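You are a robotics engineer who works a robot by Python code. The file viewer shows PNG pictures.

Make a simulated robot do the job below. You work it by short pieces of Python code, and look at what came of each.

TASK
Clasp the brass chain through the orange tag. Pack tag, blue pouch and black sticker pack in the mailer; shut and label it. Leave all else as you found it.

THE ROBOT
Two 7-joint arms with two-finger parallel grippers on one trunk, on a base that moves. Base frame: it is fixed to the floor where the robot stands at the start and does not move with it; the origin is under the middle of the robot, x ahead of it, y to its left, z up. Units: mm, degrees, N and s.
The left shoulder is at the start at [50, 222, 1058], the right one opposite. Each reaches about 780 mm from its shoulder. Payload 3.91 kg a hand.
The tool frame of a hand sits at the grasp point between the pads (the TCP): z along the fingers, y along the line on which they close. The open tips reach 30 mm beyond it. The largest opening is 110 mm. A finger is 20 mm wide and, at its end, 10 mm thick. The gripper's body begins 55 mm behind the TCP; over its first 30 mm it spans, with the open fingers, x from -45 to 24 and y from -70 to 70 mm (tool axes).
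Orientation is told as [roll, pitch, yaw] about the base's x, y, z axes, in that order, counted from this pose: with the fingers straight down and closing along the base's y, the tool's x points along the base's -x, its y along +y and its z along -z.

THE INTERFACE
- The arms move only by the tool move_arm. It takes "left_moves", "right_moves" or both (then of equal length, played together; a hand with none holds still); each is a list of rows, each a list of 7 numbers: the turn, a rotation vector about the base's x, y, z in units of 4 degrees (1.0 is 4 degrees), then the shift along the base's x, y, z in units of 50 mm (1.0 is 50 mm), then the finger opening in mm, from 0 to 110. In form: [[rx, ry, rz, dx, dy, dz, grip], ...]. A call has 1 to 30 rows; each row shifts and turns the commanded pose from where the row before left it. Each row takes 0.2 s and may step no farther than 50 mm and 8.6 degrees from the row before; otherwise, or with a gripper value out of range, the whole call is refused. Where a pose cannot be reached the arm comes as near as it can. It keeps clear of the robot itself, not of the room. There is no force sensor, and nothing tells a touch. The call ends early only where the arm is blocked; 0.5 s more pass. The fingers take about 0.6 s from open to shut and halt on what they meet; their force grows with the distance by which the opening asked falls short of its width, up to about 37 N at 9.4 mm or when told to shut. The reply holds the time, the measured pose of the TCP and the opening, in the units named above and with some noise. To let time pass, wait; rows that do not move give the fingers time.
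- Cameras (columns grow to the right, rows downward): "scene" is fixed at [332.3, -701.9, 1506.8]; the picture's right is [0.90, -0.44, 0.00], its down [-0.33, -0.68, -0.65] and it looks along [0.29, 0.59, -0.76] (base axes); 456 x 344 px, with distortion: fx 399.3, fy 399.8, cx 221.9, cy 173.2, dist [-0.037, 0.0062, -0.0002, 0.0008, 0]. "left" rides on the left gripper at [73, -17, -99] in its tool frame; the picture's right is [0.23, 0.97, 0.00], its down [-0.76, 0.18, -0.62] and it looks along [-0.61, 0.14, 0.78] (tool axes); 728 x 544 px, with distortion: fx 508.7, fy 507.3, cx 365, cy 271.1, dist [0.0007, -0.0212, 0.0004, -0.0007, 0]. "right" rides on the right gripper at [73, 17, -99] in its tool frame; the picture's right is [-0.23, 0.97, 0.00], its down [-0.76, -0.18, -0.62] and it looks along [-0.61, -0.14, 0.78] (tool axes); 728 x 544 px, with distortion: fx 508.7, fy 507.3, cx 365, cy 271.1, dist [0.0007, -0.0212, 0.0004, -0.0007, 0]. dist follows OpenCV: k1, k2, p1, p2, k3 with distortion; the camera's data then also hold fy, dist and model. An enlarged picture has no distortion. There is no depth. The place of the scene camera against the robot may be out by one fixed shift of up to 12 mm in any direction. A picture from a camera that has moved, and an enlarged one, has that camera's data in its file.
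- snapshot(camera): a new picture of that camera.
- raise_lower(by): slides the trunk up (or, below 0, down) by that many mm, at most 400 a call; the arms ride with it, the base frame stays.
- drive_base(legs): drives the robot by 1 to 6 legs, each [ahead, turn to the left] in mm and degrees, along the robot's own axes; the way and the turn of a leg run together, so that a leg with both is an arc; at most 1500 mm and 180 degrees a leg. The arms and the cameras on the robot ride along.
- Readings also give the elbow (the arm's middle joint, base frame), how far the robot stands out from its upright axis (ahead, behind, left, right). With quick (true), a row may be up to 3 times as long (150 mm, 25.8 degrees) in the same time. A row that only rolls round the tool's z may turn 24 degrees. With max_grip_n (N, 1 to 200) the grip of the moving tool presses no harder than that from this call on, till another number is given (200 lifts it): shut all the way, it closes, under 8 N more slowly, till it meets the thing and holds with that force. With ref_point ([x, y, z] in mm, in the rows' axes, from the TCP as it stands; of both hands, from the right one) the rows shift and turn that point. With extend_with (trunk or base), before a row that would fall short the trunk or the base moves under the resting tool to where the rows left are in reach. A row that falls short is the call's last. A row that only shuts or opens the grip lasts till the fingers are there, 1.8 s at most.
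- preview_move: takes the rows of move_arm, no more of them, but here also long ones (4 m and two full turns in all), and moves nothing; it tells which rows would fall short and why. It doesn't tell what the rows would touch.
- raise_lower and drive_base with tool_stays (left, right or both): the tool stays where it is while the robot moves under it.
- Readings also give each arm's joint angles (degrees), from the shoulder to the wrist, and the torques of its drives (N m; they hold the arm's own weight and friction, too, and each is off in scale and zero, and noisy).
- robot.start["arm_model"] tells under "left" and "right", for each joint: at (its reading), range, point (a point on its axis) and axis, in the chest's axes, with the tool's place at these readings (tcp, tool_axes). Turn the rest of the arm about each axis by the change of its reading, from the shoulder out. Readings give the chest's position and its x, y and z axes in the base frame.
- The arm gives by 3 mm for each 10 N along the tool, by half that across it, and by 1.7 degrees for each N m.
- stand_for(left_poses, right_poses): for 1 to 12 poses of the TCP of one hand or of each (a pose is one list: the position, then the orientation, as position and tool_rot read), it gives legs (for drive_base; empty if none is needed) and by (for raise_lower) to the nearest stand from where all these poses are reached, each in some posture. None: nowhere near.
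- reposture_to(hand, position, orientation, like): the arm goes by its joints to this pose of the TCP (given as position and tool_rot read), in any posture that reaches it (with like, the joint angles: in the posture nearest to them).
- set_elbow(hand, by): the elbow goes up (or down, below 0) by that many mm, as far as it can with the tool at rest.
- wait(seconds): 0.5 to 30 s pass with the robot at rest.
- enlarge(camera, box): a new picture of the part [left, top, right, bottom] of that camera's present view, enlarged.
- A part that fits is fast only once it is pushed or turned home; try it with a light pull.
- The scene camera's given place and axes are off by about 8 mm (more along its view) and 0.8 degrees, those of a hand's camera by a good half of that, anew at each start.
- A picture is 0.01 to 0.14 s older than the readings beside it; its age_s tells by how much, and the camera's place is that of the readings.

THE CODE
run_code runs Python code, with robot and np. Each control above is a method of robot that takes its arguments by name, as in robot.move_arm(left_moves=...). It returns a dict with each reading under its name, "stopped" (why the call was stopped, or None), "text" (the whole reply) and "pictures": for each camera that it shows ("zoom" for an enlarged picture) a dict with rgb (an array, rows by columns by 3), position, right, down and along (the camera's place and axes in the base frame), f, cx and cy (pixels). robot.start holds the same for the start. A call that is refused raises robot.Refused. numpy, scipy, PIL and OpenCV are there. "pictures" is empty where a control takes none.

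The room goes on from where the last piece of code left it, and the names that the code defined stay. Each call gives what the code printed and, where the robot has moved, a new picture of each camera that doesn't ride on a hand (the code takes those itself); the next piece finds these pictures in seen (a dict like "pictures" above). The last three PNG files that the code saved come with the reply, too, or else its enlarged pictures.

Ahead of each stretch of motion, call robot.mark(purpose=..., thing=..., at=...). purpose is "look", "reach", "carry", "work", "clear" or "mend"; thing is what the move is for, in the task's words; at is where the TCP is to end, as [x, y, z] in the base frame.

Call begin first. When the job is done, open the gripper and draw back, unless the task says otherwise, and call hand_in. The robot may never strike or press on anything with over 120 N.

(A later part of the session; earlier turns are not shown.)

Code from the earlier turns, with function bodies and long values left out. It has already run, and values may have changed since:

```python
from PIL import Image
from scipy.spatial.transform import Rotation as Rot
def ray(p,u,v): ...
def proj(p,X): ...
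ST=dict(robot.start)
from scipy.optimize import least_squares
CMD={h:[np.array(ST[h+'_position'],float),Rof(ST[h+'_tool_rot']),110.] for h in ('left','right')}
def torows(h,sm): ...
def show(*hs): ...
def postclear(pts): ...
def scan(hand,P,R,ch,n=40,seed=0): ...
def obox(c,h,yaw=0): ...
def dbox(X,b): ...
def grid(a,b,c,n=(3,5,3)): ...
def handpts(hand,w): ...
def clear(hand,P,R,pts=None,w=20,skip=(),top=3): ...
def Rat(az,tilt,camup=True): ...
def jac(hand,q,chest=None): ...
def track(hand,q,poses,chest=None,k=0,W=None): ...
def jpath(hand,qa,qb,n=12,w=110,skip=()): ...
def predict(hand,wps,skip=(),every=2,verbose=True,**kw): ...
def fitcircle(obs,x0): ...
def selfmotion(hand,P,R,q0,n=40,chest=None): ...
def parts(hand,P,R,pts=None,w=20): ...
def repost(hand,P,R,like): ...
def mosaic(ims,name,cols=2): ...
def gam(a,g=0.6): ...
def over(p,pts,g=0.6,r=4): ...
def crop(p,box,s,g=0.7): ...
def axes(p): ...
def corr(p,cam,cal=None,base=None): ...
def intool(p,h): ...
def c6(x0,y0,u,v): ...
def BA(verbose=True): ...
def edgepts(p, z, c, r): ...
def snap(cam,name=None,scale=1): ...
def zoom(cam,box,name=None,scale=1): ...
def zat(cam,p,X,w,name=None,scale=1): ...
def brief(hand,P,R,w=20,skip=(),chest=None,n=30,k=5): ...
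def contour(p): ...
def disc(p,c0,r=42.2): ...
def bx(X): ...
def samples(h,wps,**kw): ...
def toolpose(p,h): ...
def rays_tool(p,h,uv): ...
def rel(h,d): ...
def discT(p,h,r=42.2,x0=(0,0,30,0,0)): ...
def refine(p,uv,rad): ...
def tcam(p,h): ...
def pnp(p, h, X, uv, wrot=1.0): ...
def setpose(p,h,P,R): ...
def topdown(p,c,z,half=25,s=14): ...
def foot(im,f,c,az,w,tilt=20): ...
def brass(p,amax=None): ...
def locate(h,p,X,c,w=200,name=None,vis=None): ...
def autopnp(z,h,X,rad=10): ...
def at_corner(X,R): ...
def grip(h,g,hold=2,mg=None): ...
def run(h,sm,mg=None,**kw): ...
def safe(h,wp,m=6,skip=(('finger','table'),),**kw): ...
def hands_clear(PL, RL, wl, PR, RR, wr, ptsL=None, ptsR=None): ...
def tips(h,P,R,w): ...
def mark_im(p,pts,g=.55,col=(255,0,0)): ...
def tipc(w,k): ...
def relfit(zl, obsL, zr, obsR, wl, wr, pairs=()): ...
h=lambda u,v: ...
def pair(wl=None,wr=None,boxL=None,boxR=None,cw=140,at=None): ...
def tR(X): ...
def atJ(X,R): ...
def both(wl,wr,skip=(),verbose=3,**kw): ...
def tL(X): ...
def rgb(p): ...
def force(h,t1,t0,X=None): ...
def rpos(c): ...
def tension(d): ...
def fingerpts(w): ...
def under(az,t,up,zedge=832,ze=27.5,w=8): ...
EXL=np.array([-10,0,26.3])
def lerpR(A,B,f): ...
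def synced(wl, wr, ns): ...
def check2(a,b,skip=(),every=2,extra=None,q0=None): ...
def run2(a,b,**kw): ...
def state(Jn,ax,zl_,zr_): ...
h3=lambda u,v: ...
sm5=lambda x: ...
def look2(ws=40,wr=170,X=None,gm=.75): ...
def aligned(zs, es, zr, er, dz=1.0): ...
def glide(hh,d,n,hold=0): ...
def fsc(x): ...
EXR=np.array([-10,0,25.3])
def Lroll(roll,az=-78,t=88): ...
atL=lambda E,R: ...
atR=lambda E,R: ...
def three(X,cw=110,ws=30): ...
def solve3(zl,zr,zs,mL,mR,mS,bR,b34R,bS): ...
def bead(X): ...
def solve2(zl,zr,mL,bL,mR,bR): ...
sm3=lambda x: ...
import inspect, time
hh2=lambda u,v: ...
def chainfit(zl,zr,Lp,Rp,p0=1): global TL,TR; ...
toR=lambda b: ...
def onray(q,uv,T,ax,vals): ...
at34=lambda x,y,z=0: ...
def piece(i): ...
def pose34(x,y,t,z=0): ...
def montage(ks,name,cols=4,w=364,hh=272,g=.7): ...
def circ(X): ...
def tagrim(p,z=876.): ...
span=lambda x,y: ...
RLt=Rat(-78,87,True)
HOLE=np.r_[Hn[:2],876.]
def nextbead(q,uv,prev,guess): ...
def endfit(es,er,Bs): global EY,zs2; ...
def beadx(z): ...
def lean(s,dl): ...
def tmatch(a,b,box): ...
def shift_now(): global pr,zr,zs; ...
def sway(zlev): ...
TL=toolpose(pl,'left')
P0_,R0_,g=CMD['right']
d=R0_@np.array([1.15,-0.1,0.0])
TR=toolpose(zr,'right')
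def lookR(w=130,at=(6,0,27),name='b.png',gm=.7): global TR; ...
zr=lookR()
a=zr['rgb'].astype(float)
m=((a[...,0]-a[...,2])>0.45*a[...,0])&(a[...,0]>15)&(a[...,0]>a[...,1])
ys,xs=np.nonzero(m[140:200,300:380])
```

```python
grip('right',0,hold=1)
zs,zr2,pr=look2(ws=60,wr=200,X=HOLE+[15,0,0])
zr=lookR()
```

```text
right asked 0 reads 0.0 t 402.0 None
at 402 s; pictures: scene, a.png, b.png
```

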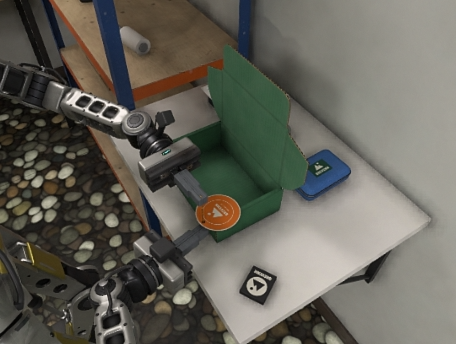

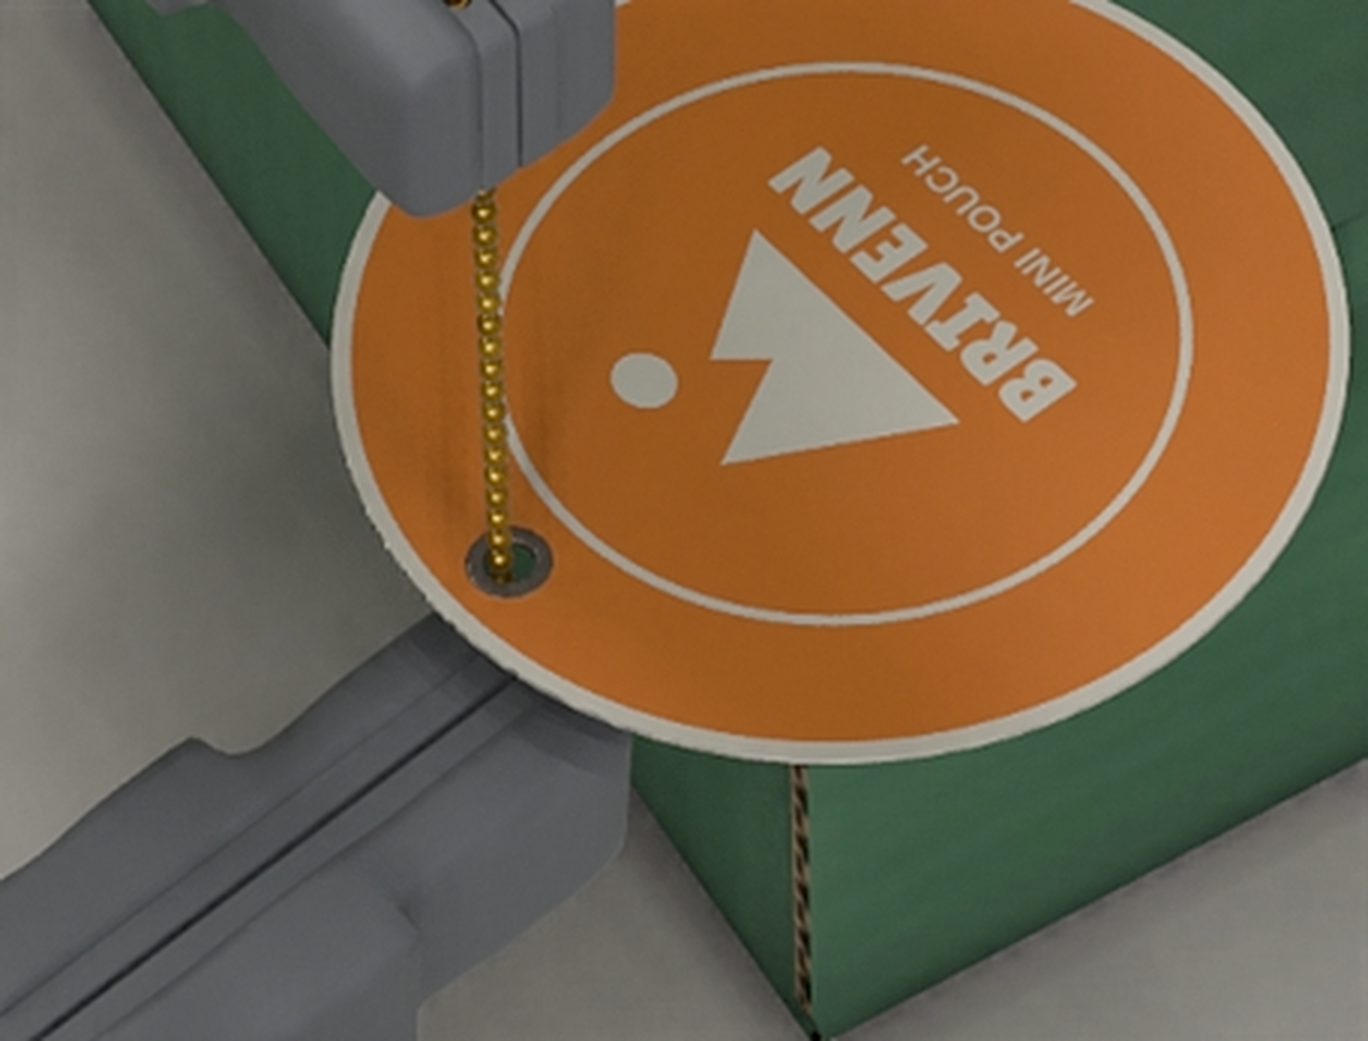

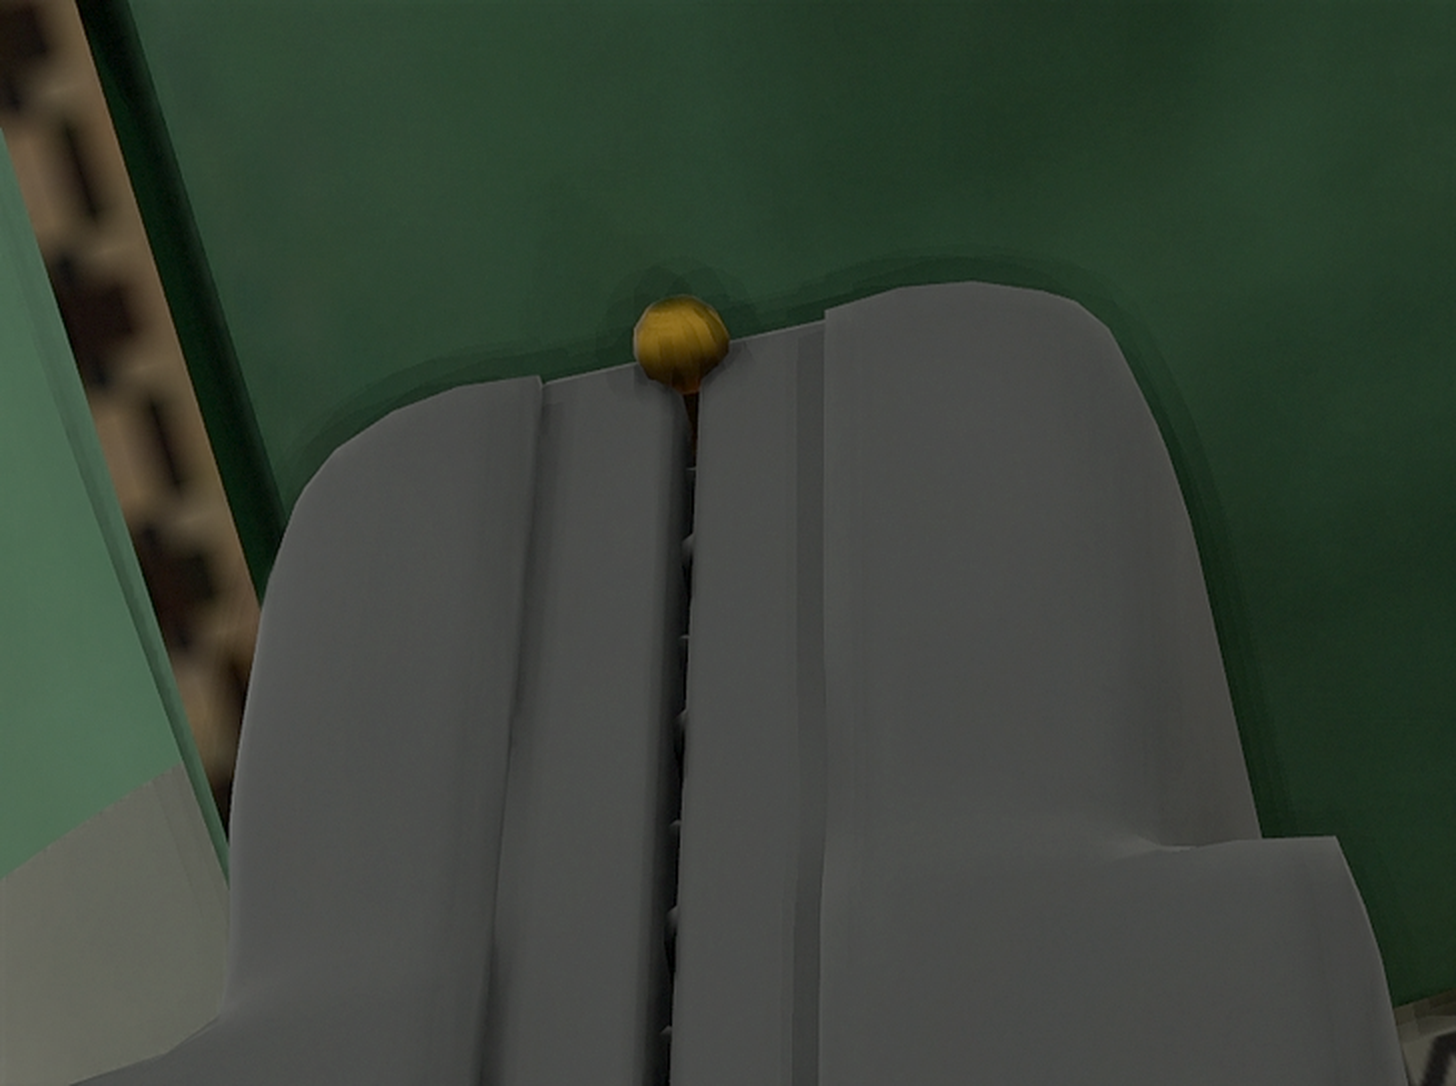

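```python
print(onray(zr,(681,343),TR,2,(26.5,27.3,28,29)))
b35=np.array([10.7,0.05,28.0]);MO=np.array([10.1,2.3,26.5])
print('exits now',CMD['left'][0]+CMD['left'][1]@EXL,CMD['right'][0]+CMD['right'][1]@EXR,span(CMD['left'],CMD['right']))
Jc=np.array([528,-232,1003.]);RLf=Lroll(62);RRf=Rat(12,36,False)
apx=-(RRf@np.array([.985,0,.17]));print('end axis',apx,'sleeve last',RLf@np.array([.82,.57,0]),'chord',RLf@np.array([.956,.29,0]))
PLf=Jc-RLf@MO;PRf=Jc+apx*8-RRf@b35
print('exits',PLf+RLf@EXL,PRf+RRf@EXR,[hands_clear(PLf,RLf,0,Jc+apx*k-RRf@b35,RRf,0)[0] for k in (8,3,2.2,1.2)])
RLs=[RLt,Lroll(3),Lroll(14),Lroll(42),RLf];RRs=[Rat(19,84,False),Rat(17,82,False),Rat(14,66,False),Rat(12,44,False),RRf]
ELs=[(497,-291,941),(507,-274,966),(514,-251,988),(512,-235,991)]
ERs=[(477,-311,893),(487,-308,936),(518,-298,983),(551,-266,1018)]
wl=[(atL(E,R),R,0) for E,R in zip(ELs,RLs)]+[(PLf,RLf,0)]
wr=[(atR(E,R),R,0) for E,R in zip(ERs,RRs)]+[(PRf,RRf,0)]
a3,b3=synced(wl,wr,(5,5,6,7,6))
check2(a3,b3,skip=('tag',),extra=span,every=1)
print(robot.preview_move(left_moves=torows('left',a3),right_moves=torows('right',b3))['text'])
```

```text
[array([11.5,  0.4, 26.5]), array([11.1,  0.3, 27.3]), array([10.8,  0.2, 28. ]), array([10.4,  0. , 29. ])]
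exits now [ 482.8 -304.9  938.4] [ 483.5 -300.8  860.9] 77.6
end axis [0.7 0.1 0.7] sleeve last [0.5 0.1 0.9] chord [0.7 0.1 0.7]
exits [ 511.6 -234.9  991.5] [ 548.3 -227.7 1023.1] [(3.8, 'rfing', 'lfing'), (-0.6, 'rfing', 'lfing'), (-0.9, 'rfing', 'lfing'), (-1.2, 'rfing', 'lfing')]
0 [ 32.  29. -63. 103. 119. -23. 103.] [ 21.  47. -88. 117. -69. -65. 107.] (22, 'body', 'box') (15, 'finger', 'box') (27.8, 'lbody', 'rbody') miss 0.0 74.2
1 [ 32.  29. -63. 102. 119. -23. 102.] [ 21.  48. -88. 119. -68. -66. 106.] (22, 'body', 'box') (16, 'finger', 'box') (33.5, 'rbody', 'lbody') miss 0.0 68.4
2 [ 32.  29. -62. 102. 120. -24. 102.] [ 21.  49. -88. 120. -68. -66. 105.] (22, 'body', 'box') (18, 'finger', 'box') (39.4, 'rbody', 'lbody') miss 0.0 63.4
3 [ 32.  29. -62. 101. 120. -25. 102.] [ 21.  49. -88. 122. -67. -66. 104.] (23, 'body', 'box') (21, 'finger', 'box') (45.3, 'rbody', 'lbody') miss 0.0 59.3
4 [ 32.  29. -61. 101. 120. -25. 101.] [ 21.  50. -88. 124. -66. -67. 103.] (24, 'body', 'box') (23, 'finger', 'box') (50.7, 'rbody', 'lbody') miss 0.0 56.3
5 [ 33.  30. -61. 101. 121. -26. 102.] [ 21.  51. -87. 125. -65. -67. 102.] (27, 'body', 'box') (22, 'finger', 'box') (46.8, 'ltipA', 'rtipA') miss 0.0 54.2
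6 [ 33.  30. -60. 101. 122. -26. 103.] [ 22.  51. -87. 127. -63. -68. 100.] (31, 'body', 'box') (24, 'finger', 'box') (43.7, 'ltipA', 'rtipA') miss 0.0 52.5
7 [ 34.  31. -60. 102. 122. -26. 104.] [ 22.  51. -86. 129. -60. -68.  98.] (36, 'body', 'box') (28, 'finger', 'box') (40.9, 'ltipA', 'rtipA') miss 0.0 51.1
8 [ 34.  31. -60. 102. 123. -27. 105.] [ 23.  51. -85. 131. -58. -69.  95.] (40, 'body', 'box') (35, 'finger', 'box') (38.4, 'ltipA', 'rtipA') miss 0.0 50.1
9 [ 34.  32. -59. 102. 123. -27. 105.] [ 24.  51. -85. 133. -56. -70.  93.] (45, 'body', 'box') (42, 'finger', 'box') (35.9, 'ltipA', 'rtipA') miss 0.0 49.1
10 [ 35.  33. -59. 103. 124. -27. 107.] [ 25.  51. -83. 135. -49. -71.  89.] (48, 'body', 'box') (49, 'finger', 'box') (33.5, 'ltipA', 'rtipA') miss 0.0 47.3
11 [ 36.  33. -59. 103. 125. -27. 109.] [ 27.  50. -82. 137. -42. -73.  85.] (51, 'body', 'box') (56, 'finger', 'box') (31.5, 'ltipA', 'rtipA') miss 0.0 45.5
12 [ 36.  34. -59. 103. 126. -28. 111.] [ 30.  49. -80. 139. -35. -75.  82.] (54, 'body', 'box') (64, 'finger', 'box') (28.5, 'ltipA', 'rfing') miss 0.0 44.7
13 [ 37.  35. -59. 104. 127. -28. 113.] [ 32.  48. -78. 141. -28. -78.  79.] (57, 'body', 'box') (72, 'finger', 'box') (25.7, 'ltipA', 'rfing') miss 0.0 44.8
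14 [ 38.  36. -59. 104. 127. -28. 115.] [ 35.  47. -76. 142. -21. -81.  76.] (60, 'body', 'box') (80, 'finger', 'box') (24.5, 'ltipA', 'rfing') miss 0.0 45.8
15 [ 38.  36. -59. 104. 128. -28. 117.] [ 37.  45. -74. 142. -14. -84.  73.] (63, 'body', 'box') (88, 'finger', 'box') (23.9, 'ltipA', 'rfing') miss 0.0 46.4
16 [ 39.  37. -60. 104. 130. -28. 120.] [ 40.  43. -71. 142.  -7. -87.  71.] (61, 'body', 'box') (94, 'finger', 'box') (22.1, 'rfing', 'ltipA') miss 0.0 45.4
17 [ 39.  37. -60. 104. 131. -28. 123.] [ 43.  41. -69. 141.   0. -90.  69.] (57, 'body', 'box') (99, 'finger', 'box') (20.3, 'rfing', 'ltipA') miss 0.0 45.0
18 [ 39.  38. -61. 104. 133. -28. 126.] [ 45.  38. -66. 140.   7. -94.  68.] (54, 'body', 'box') (105, 'finger', 'box') (18.8, 'rfing', 'ltipA') miss 0.0 45.7
19 [ 40.  39. -61. 104. 134. -28. 129.] [ 48.  36. -64. 138.  13. -97.  67.] (51, 'body', 'box') (110, 'finger', 'box') (17.5, 'ltipA', 'rfing') miss 0.0 47.6
20 [ 40.  39. -62. 104. 136. -28. 133.] [ 50.  33. -62. 136.  18. -99.  65.] (49, 'body', 'box') (107, 'finger', 'lid') (16.2, 'ltipA', 'rfing') miss 0.0 50.4
21 [ 41.  40. -62. 104. 137. -28. 136.] [  52.   31.  -60.  133.   23. -102.   65.] (47, 'body', 'box') (102, 'finger', 'lid') (14.7, 'ltipA', 'rfing') miss 0.0 53.7
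22 [ 41.  40. -63. 104. 138. -28. 138.] [  54.   28.  -59.  131.   27. -104.   64.] (44, 'cam', 'lid') (99, 'finger', 'lid') (11.2, 'ltipA', 'rfing') miss 0.0 54.7
23 [ 42.  40. -64. 104. 139. -28. 141.] [  55.   27.  -59.  129.   28. -106.   64.] (41, 'cam', 'lid') (98, 'finger', 'lid') (6.1, 'ltipA', 'rfing') miss 0.0 52.6
24 [ 42.  40. -64. 104. 140. -27. 144.] [  55.   25.  -58.  128.   30. -107.   64.] (38, 'cam', 'lid') (98, 'finger', 'lid') (4.9, 'ltipA', 'rfing') miss 0.0 50.4
25 [ 43.  41. -65. 104. 142. -27. 146.] [  56.   23.  -58.  126.   31. -108.   64.] (36, 'cam', 'lid') (98, 'finger', 'lid') (5.7, 'ltipA', 'rtipA') miss 0.0 48.9
26 [ 43.  41. -66. 103. 143. -27. 149.] [  57.   21.  -58.  125.   32. -110.   64.] (34, 'cam', 'lid') (98, 'finger', 'lid') (5.5, 'lfing', 'rfing') miss 0.0 48.3
27 [ 44.  41. -66. 103. 144. -27. 151.] [  58.   19.  -58.  123.   33. -111.   64.] (32, 'cam', 'lid') (98, 'finger', 'lid') (3.7, 'lfing', 'rfing') miss 0.0 48.5
28 [ 44.  41. -67. 103. 144. -27. 152.] [  58.   19.  -58.  122.   34. -111.   64.] (31, 'cam', 'lid') (98, 'finger', 'lid') (3.8, 'rfing', 'lfing') miss 0.0 48.9
every row is in reach
at 402 s; pictures: scene
```

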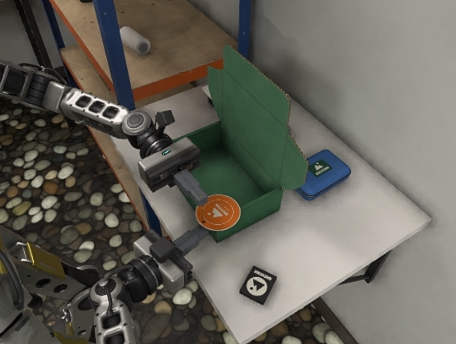

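```python
ERs=[(477,-311,893),(487,-308,936),(518,-298,983),(555,-267,1018)]
PRf=Jc+apx*10-RRf@b35
wr=[(atR(E,R),R,0) for E,R in zip(ERs,RRs)]+[(PRf,RRf,0)]
a3,b3=synced(wl[:3],wr[:3],(5,5,7))
t_=robot.preview_move(left_moves=torows('left',a3),right_moves=torows('right',b3))['text'];print(t_);assert 'short' not in t_
robot.mark(purpose='mend',thing='orange tag on the brass chain',at=list(map(float,wr[2][0])))
run2(a3,b3)
time.sleep(1)
ps=snap('scene');zs=zat('scene',ps,[515,-275,945],130,'a.png',2);pr=snap('right','b.png');pl=snap('left','c.png')
```

```text
every row is in reach
t 405.9
left p [ 510.7 -223.8  998.1] err [-0.3  1.3 -0.5] rerr [-0.1 -0.  -0. ] w 0.0 q [37.7, 36.2, -58.6, 104.1, 127.9, -28.6, 117.0] elb [274.8, 174.7, 992.6]
right p [ 490.8 -305.1  984.8] err [-0.8 -0.5  0.6] rerr [ 0.1 -0.3 -0.1] w 0.0 q [37.9, 45.7, -74.7, 142.5, -14.9, -83.8, 74.3] elb [316.9, -629.8, 1015.1]
at 408 s; pictures: scene, a.png, b.png, c.png
```

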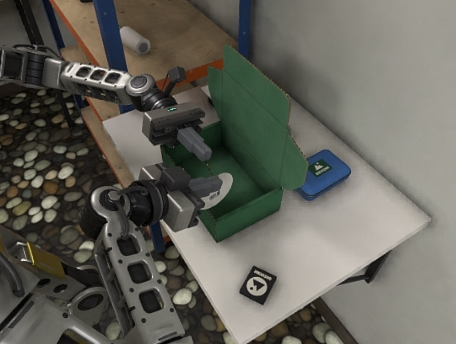

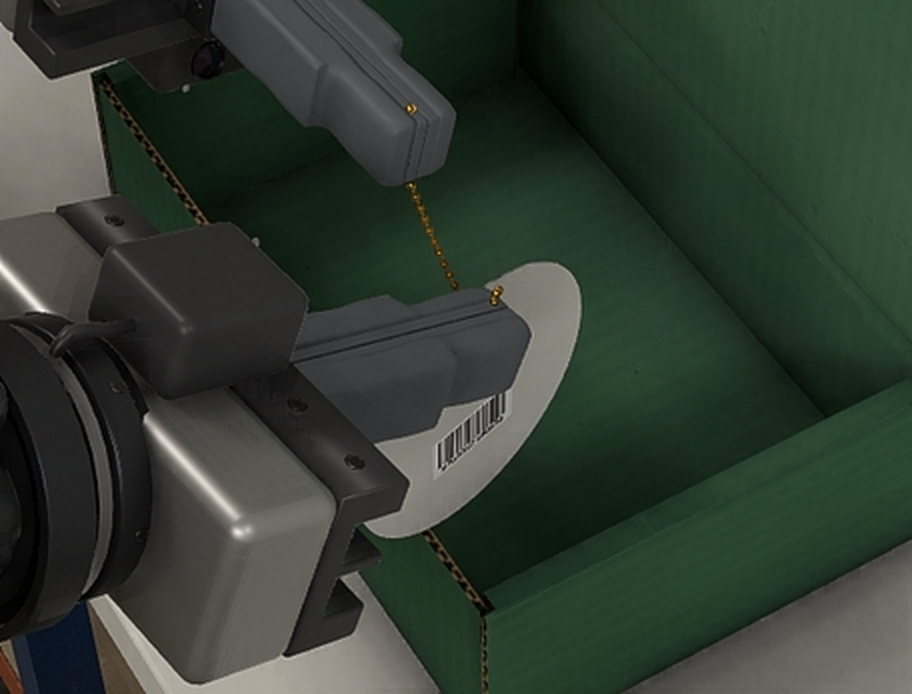

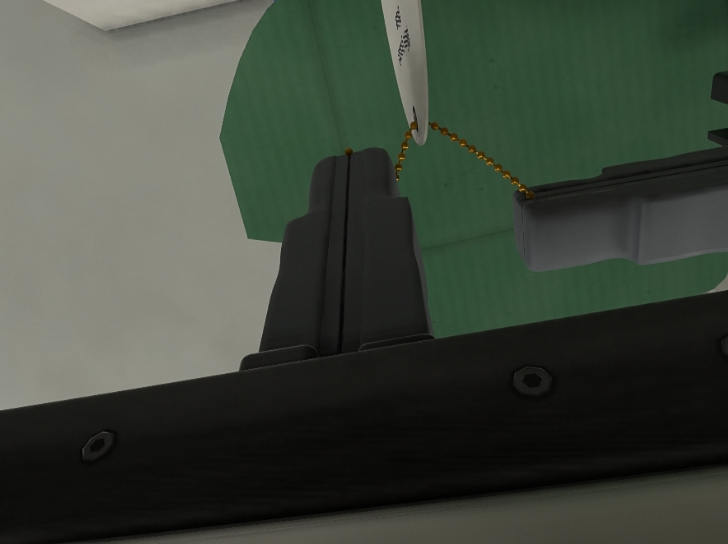

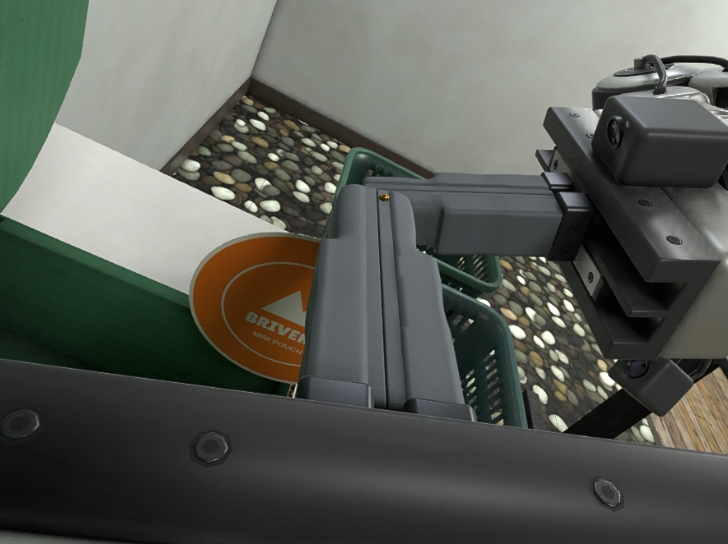

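```python
a3,b3=synced(wl[3:],wr[3:],(8,6))
check2(a3,b3,skip=('tag',),extra=span,every=2)
t_=robot.preview_move(left_moves=torows('left',a3),right_moves=torows('right',b3))['text'];print(t_);assert 'short' not in t_
robot.mark(purpose='mend',thing='brass chain clasp',at=list(map(float,PRf)))
run2(a3,b3)
time.sleep(1.5)
zl,zr,zs=three(Jc+apx*4,cw=170,ws=70)
```

```text
0 [ 38.  36. -59. 104. 128. -28. 119.] [ 39.  44. -73. 142. -11. -85.  73.] (63, 'body', 'box') (90, 'finger', 'box') (23.5, 'rfing', 'ltipA') miss 0.0 46.5
2 [ 39.  37. -60. 104. 131. -28. 124.] [ 44.  40. -69. 140.   2. -91.  70.] (57, 'body', 'box') (100, 'finger', 'box') (20.6, 'ltipA', 'rfing') miss 0.0 45.8
4 [ 40.  38. -61. 104. 134. -28. 130.] [ 49.  36. -65. 137.  14. -96.  67.] (51, 'body', 'box') (109, 'finger', 'lid') (18.6, 'ltipA', 'rfing') miss 0.0 49.5
6 [ 40.  39. -62. 104. 136. -28. 136.] [  53.   32.  -61.  133.   24. -101.   65.] (47, 'body', 'box') (99, 'finger', 'lid') (16.6, 'ltipA', 'rfing') miss 0.0 56.3
8 [ 41.  40. -63. 104. 139. -28. 141.] [  56.   28.  -59.  129.   29. -105.   64.] (41, 'cam', 'lid') (95, 'finger', 'lid') (9.4, 'ltipA', 'rfing') miss 0.0 56.1
10 [ 42.  40. -64. 104. 141. -27. 146.] [  57.   24.  -59.  126.   32. -107.   65.] (36, 'cam', 'lid') (96, 'finger', 'lid') (7.7, 'rfing', 'ltipA') miss 0.0 51.5
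12 [ 44.  41. -66. 103. 143. -27. 152.] [  59.   20.  -59.  123.   34. -110.   65.] (32, 'cam', 'lid') (96, 'finger', 'lid') (5.7, 'rfing', 'lfing') miss 0.0 50.6
13 [ 44.  41. -66. 103. 144. -27. 153.] [  59.   19.  -59.  122.   35. -110.   65.] (31, 'cam', 'lid') (96, 'finger', 'lid') (5.8, 'rfing', 'lfing') miss 0.0 50.9
every row is in reach
t 413.7
left p [ 513.8 -205.7  997.1] err [-1.   1.8 -0.1] rerr [ 0.  -0.   0.3] w 0.0 q [44.2, 41.2, -67.0, 103.5, 144.8, -26.2, 152.0] elb [284.1, 196.0, 1022.3]
right p [ 527.9 -232.3 1040.6] err [ 0.7 -0.1  1.5] rerr [0.1 0.1 0.2] w 0.0 q [63.3, 21.4, -62.2, 122.1, 38.6, -107.9, 68.8] elb [420.8, -515.2, 1065.9]
at 416 s; pictures: scene, a.png, b.png, c.png
```

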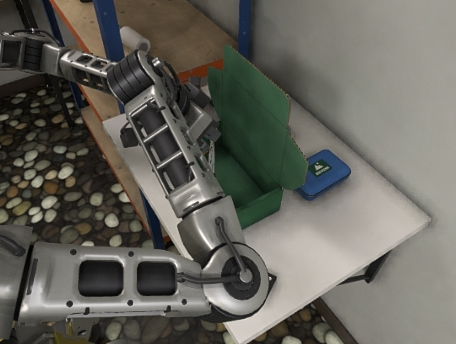

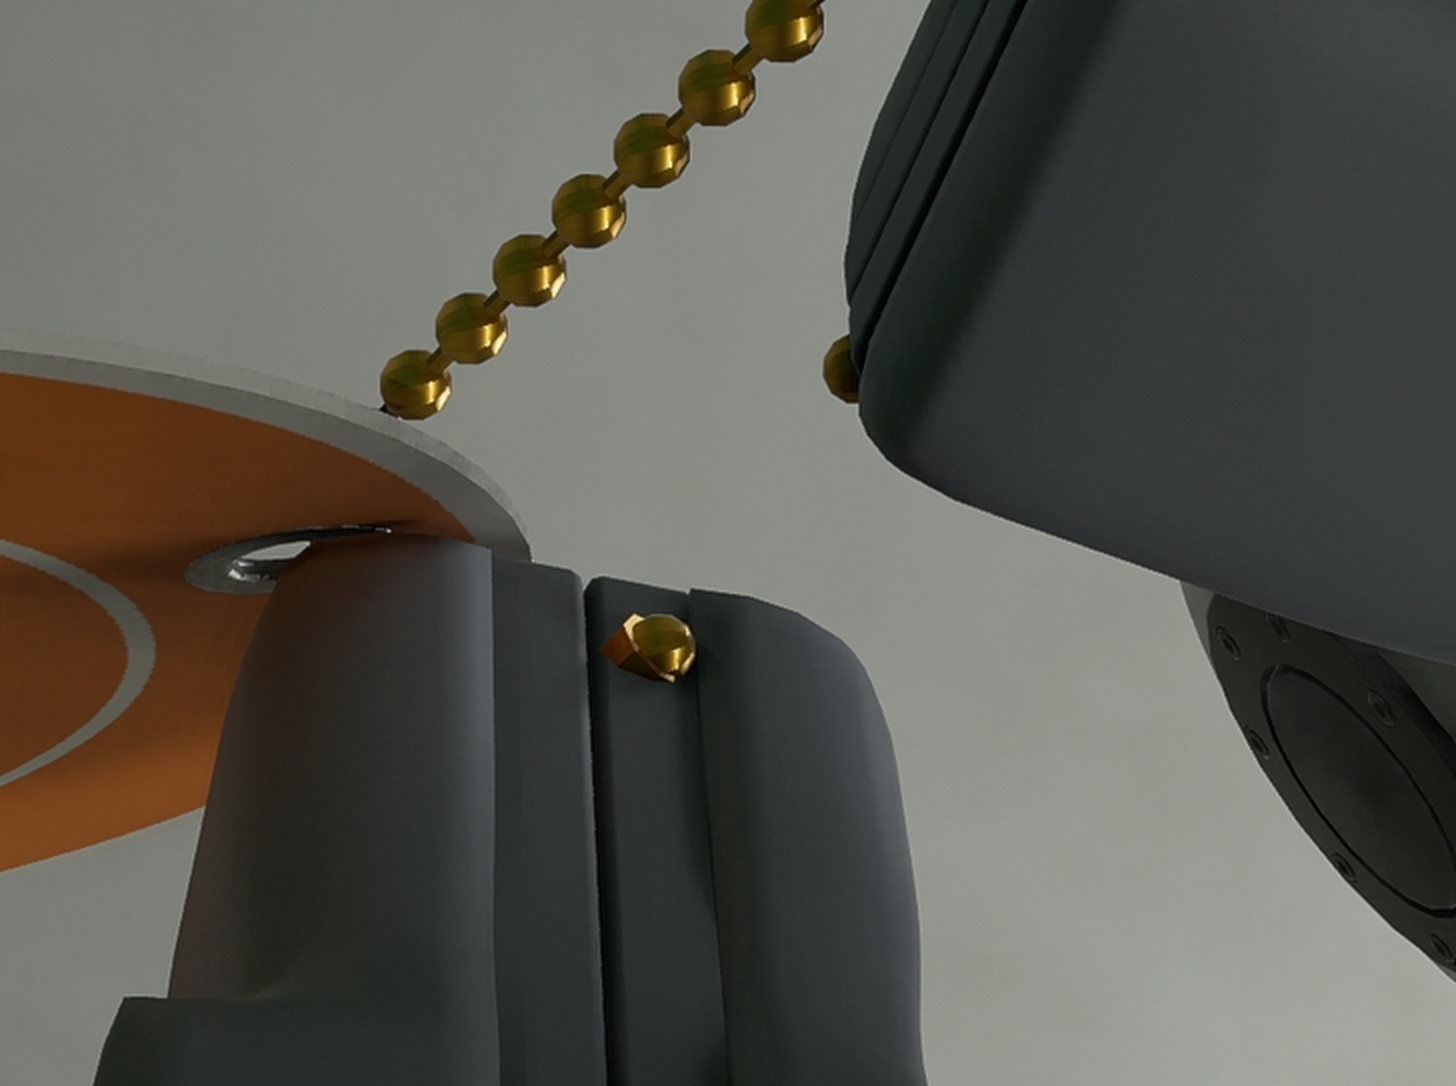

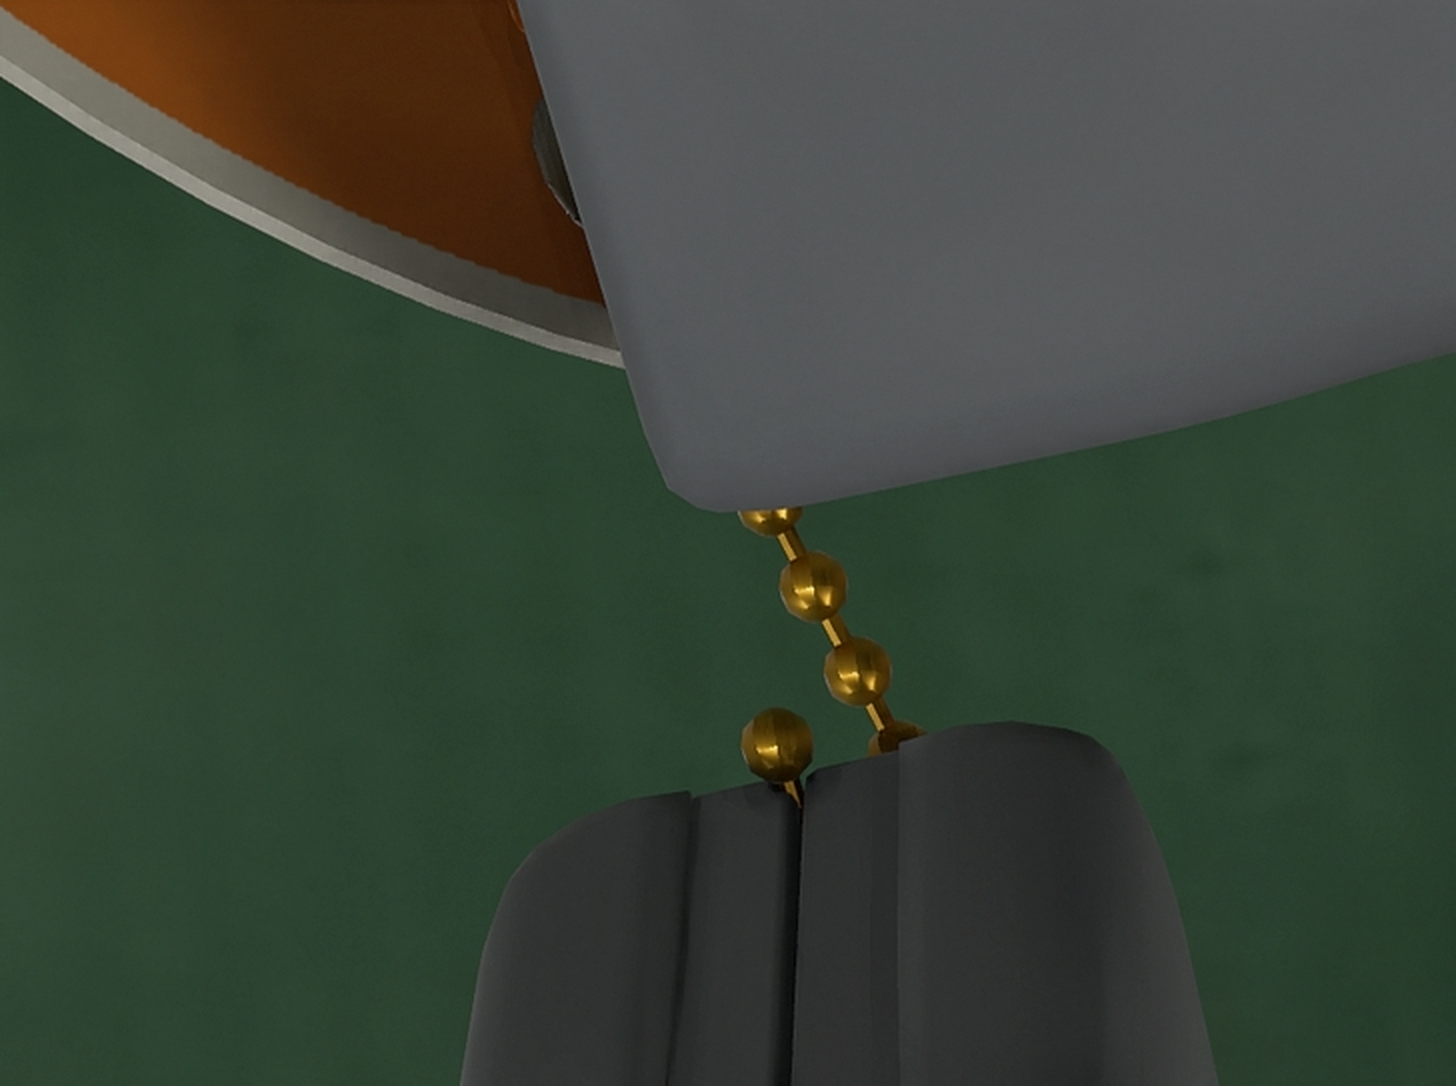

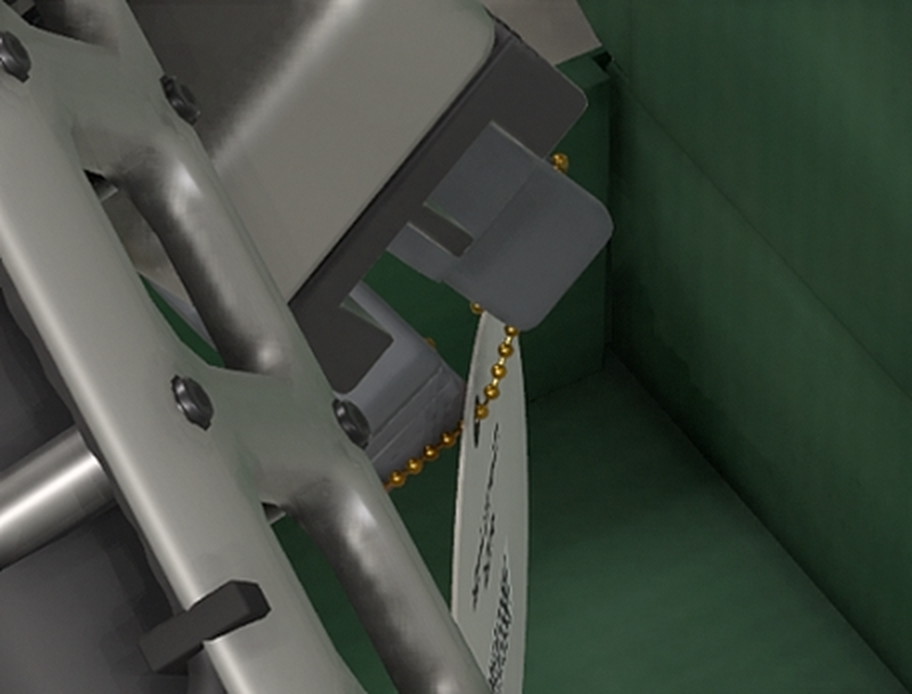

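```python
zl,zr,zs=three(Jc+apx*2+[0,0,-4],cw=200,ws=32)
Image.fromarray(np.uint8(255*(zs['rgb']/255.)**.75)).resize((zs['rgb'].shape[1]*3,zs['rgb'].shape[0]*3),Image.LANCZOS).save('c.png')
```

```text
at 416 s; pictures: a.png, b.png, c.png
```

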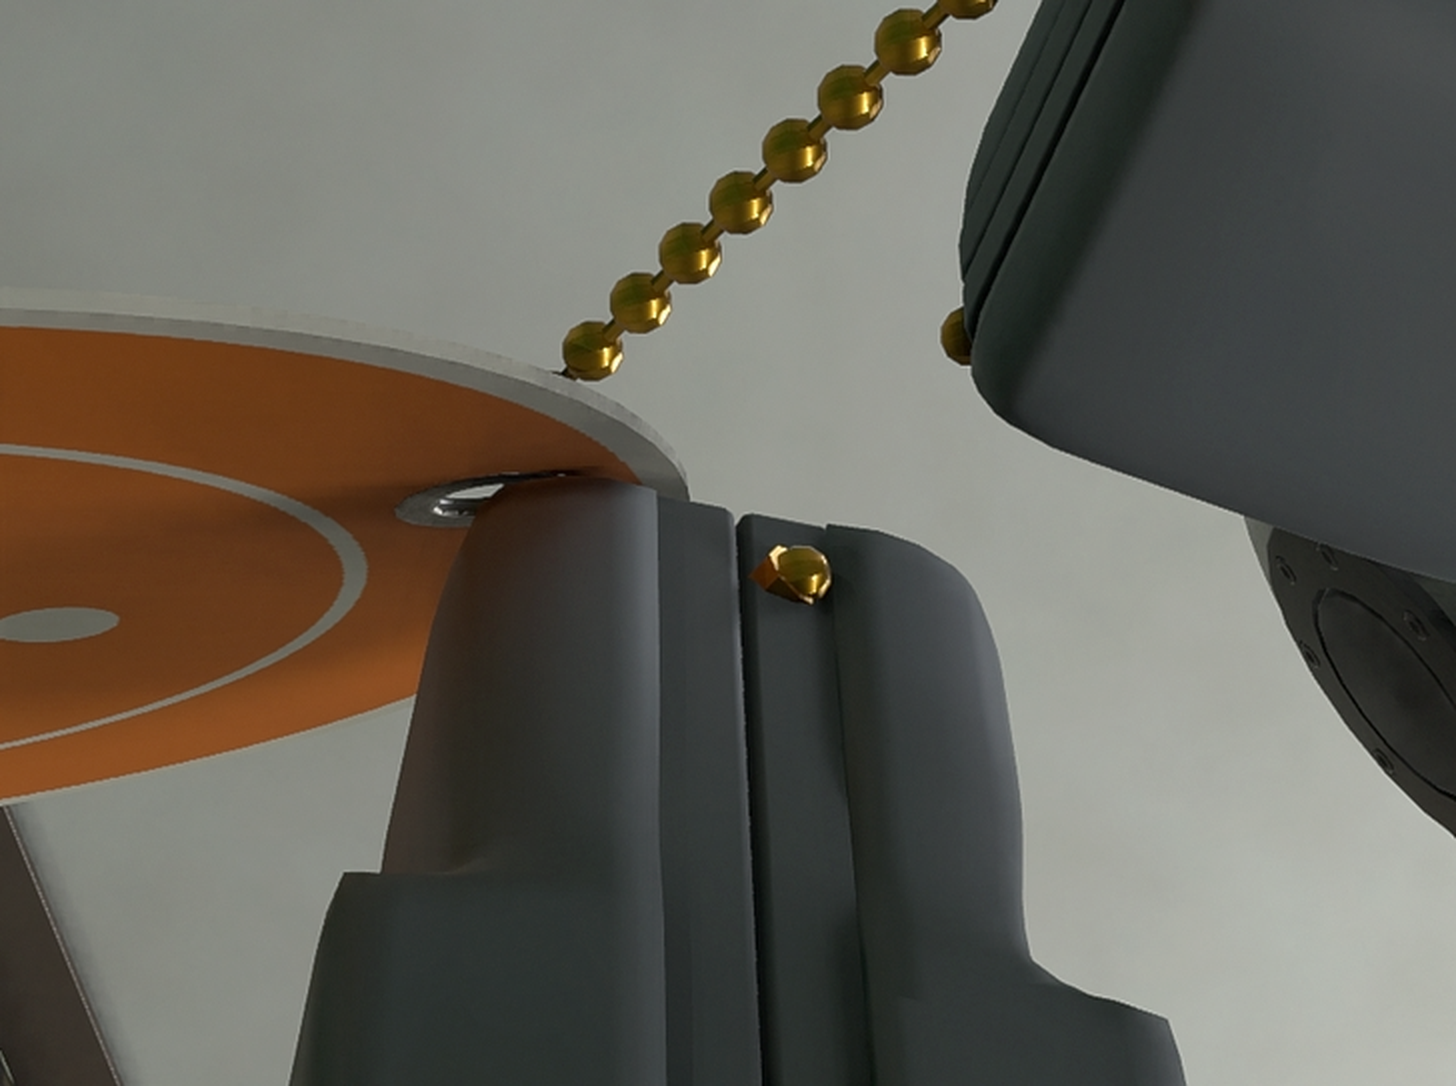

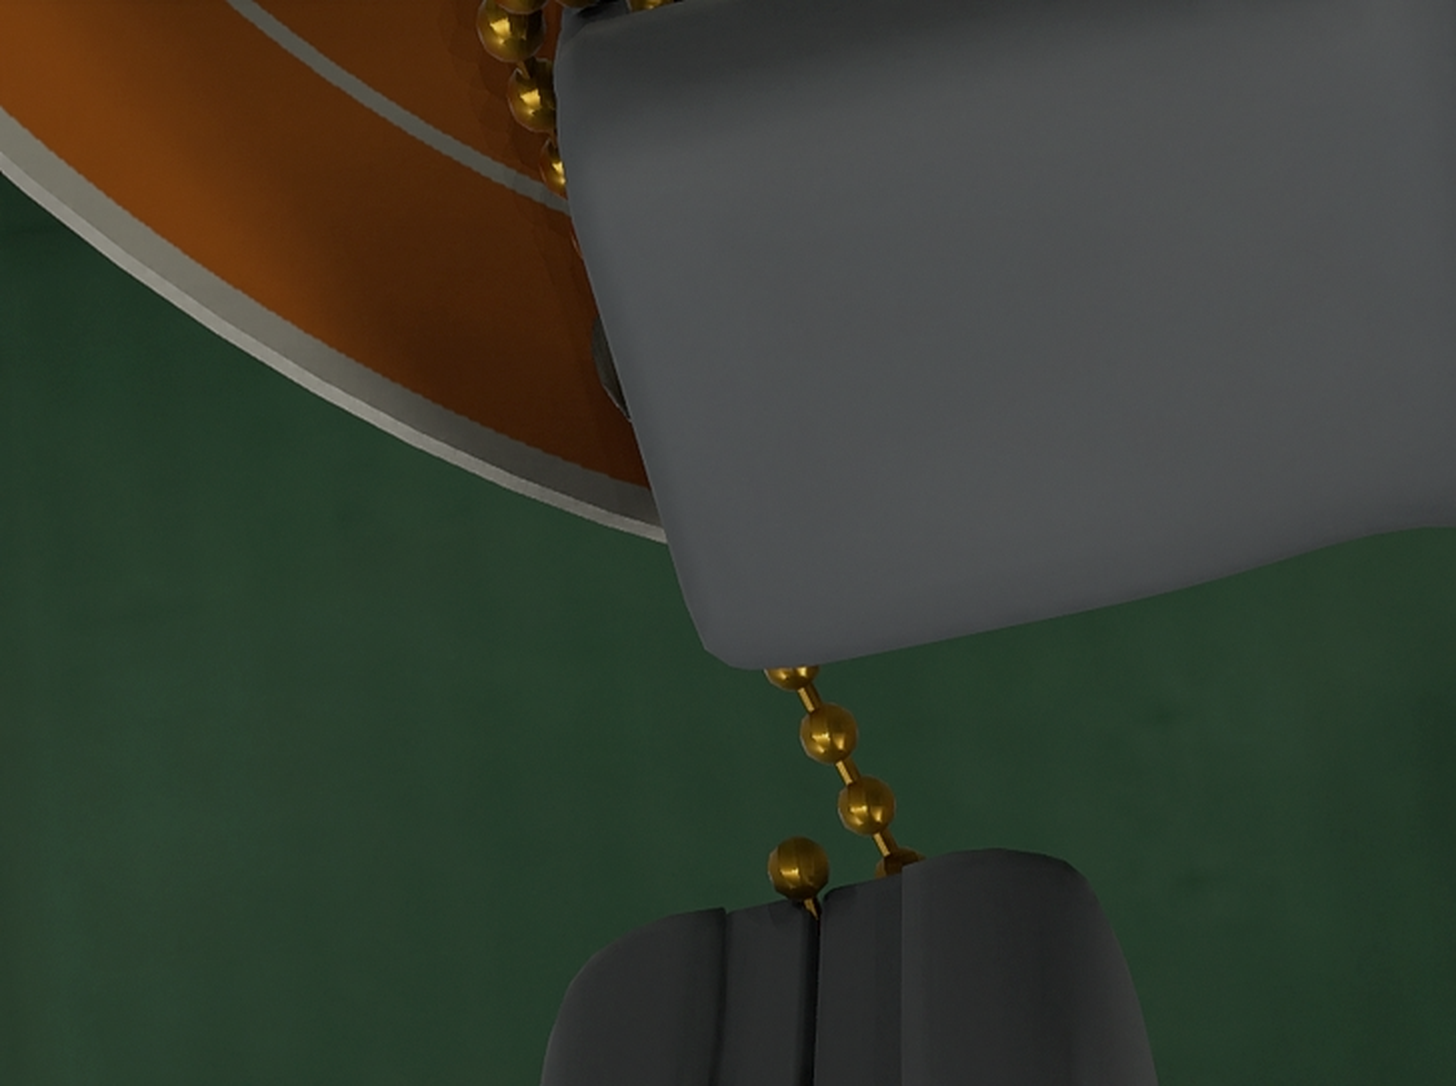

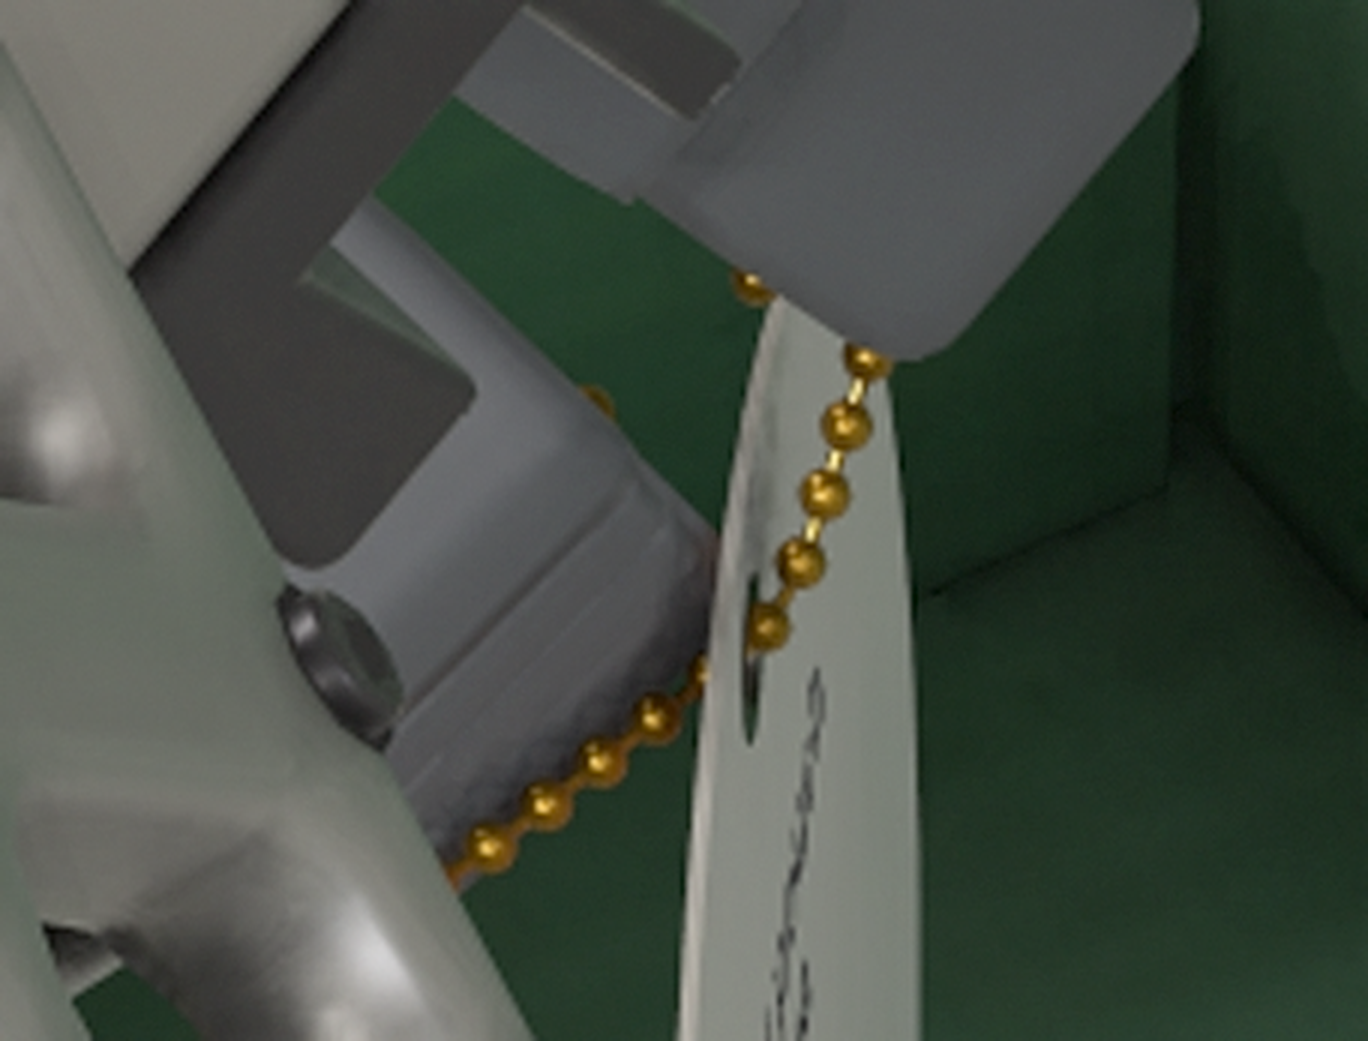

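```python
def bundle(zl,zr,zs,pts,chain=(),priors={},quiet=False):
    # pts: name -> dict(l=,r=,s=) pixels; priors: name -> (hand, xyz, sigma)
    global TL,TR
    TL0=toolpose(zl,'left');TR=toolpose(zr,'right');qr=setpose(zr,'right',*TR);N=list(pts)
    def cams(x):
        T=(TL0[0]+x[:3],Rot.from_rotvec(np.radians(x[3:6])).as_matrix()@TL0[1]);q=dict(zs);q['position']=np.array(zs['position'])+x[6:9]
        return T,dict(l=setpose(zl,'left',*T),r=qr,s=q)
    def f(x):
        T,C=cams(x);X=dict(zip(N,x[9:].reshape(-1,3)));r=[x[:3]/2.5,x[3:6]/.3,x[6:9]/4]
        for n in N:
            for c,uv in pts[n].items():
                o,d=ray(C[c],*(h3(*uv) if c=='s' else h(*uv)));v=X[n]-o;r.append((v-d*(v@d))/(.2 if c=='s' else .1))
        for a,b in zip(chain[:-1],chain[1:]): r.append([(np.linalg.norm(X[a]-X[b])-3.15)/.15])
        for n,(hh,p,s) in priors.items():
            TT=T if hh=='left' else TR;r.append(((X[n]-TT[0])@TT[1]-p)/np.array(s))
        return np.concatenate(r)
    c0=TL0[0]+TL0[1]@MO;x0=np.r_[np.zeros(9),np.concatenate([c0+[i*.7,0,i*.5] for i in range(len(N))])]
    s=least_squares(f,x0);TL,C=cams(s.x);X=dict(zip(N,s.x[9:].reshape(-1,3)))
    if not quiet:
        with np.printoptions(precision=2,suppress=True):
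            print('cost',round(s.cost,2),'left',s.x[:6],'scene',s.x[6:9])
            for n in N: print(n,X[n],'L',tL(X[n]),'R',tR(X[n]))
    return s.cost,X,C
Lb=[(593,351),(641,302),(690,253),(741,202),(795,150),(851,97),(908,42)];Rb=[(793,664),(829,733),(867,805),(905,876)];Sb=[(767,627),(801,563),(825,494),(846,425),(867,356)]
res=[]
for oR in (0,1,2,3):
  for oS in (-2,-1,0,1):
    pts={'ball':dict(l=(971,336),r=(799,868),s=(757,283)),'mouth':dict(l=(803,572),s=(592,407))};ch=[]
    for i,p in enumerate(Lb):
        d=dict(l=p)
        if 0<=i-oR<4: d['r']=Rb[i-oR]
        if 0<=i-oS<5: d['s']=Sb[i-oS]
        if len(d)>1: pts['c%d'%i]=d;ch.append('c%d'%i)
    pri={'ball':('right',b35,[1,1,1.5]),'mouth':('left',MO,[.7,.7,1.])}
    c,X,C=bundle(zl,zr,zs,pts,ch,pri,quiet=True);res.append((round(c,1),oR,oS,pts,ch))
res.sort(key=lambda x:x[0]);print([r[:3] for r in res[:5]])
c,X,C=bundle(zl,zr,zs,res[0][3],res[0][4],pri)
```

```text
[(np.float64(3.4), 1, -2), (np.float64(93.0), 1, -1), (np.float64(149.2), 2, -1), (np.float64(157.8), 0, -2), (np.float64(160.8), 2, -2)]
cost 3.39 left [ 1.1   2.51 -1.11 -0.04 -0.    0.04] scene [ 0.99 -1.01  0.57]
ball [ 535.92 -230.64 1010.07] L [18.87  6.83 29.93] R [11.32 -0.28 28.76]
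mouth [ 529.49 -227.12 1002.14] L [10.16  2.3  25.39] R [20.5   4.47 31.94]
c0 [ 538.81 -230.44  996.  ] L [14.74 -6.91 30.85] R [17.27 -0.77 41.83]
c1 [ 540.46 -229.37  998.48] L [17.52 -5.61 30.07] R [14.33 -0.05 40.9 ]
c2 [ 542.04 -228.25 1000.87] L [20.21 -4.38 29.22] R [11.49  0.73 40.02]
c3 [ 543.67 -227.09 1003.28] L [22.96 -3.15 28.36] R [ 8.59  1.53 39.15]
c4 [ 545.25 -225.9  1005.74] L [25.7  -1.86 27.45] R [ 5.69  2.38 38.22]
at 416 s; pictures: none, as the robot has not moved
```

```python
PRc,RRc=CMD['right'][:2];PLc,RLc=CMD['left'][:2]
b35=tR(X['ball']);MO=tL(X['mouth']);mR_=tR(X['mouth'])
Mw=PRc+RRc@mR_;RRn=RRc
ap=RLc@np.array([.88,.47,-.02]);ap/=np.linalg.norm(ap)
offL=Mw-(PLc+RLc@MO);print('offset',offL,[hands_clear(PLc+offL,RLc,0,bead(Mw+ap*k),RRn,0) for k in (3.6,2.2)])
bw=PRc+RRc@b35;tgt=Mw+ap*3.6;d=tgt-bw;lat=d-ap*(d@ap);ax=d-lat;print(d,lat)
sm=[(bead(bw+lat*f1+ax*f2),RRn,0) for f1,f2 in((.3,.15),(.75,.5),(1,.85),(1,1))]
robot.mark(purpose='mend',thing='brass chain clasp',at=list(map(float,sm[-1][0])))
run('right',sm)
def look3(X,cw=130,ws=26):
    zl,zr,zs=three(X,cw=cw,ws=ws)
    Image.fromarray(np.uint8(255*(zs['rgb']/255.)**.75)).resize((zs['rgb'].shape[1]*3,zs['rgb'].shape[0]*3),Image.LANCZOS).save('c.png');return zl,zr,zs
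time.sleep(1)
zl,zr,zs=look3(X['mouth']+ap*1.5+[0,0,-2],cw=150,ws=28)
```

```text
offset [ 0.6  3.5 -1.8] [[(1.0, 'rfing', 'lfing'), (1.2, 'lfing', 'rfing'), (2.8, 'lfing', 'rtipA')], [(0.3, 'rfing', 'lfing'), (0.7, 'lfing', 'rfing'), (2.1, 'ltipA', 'rtipA')]]
[-4.4  3.9 -5. ] [-1.1  4.5  0.1]
t 416.9
right p [ 523.2 -228.6 1035.5] err [ 0.5 -0.3  1.4] rerr [0.1 0.1 0.1] w 0.0 q [68.5, 23.2, -68.6, 122.3, 42.1, -104.1, 74.4] elb [430.3, -524.9, 1093.5]
at 418 s; pictures: scene, a.png, b.png, c.png
```

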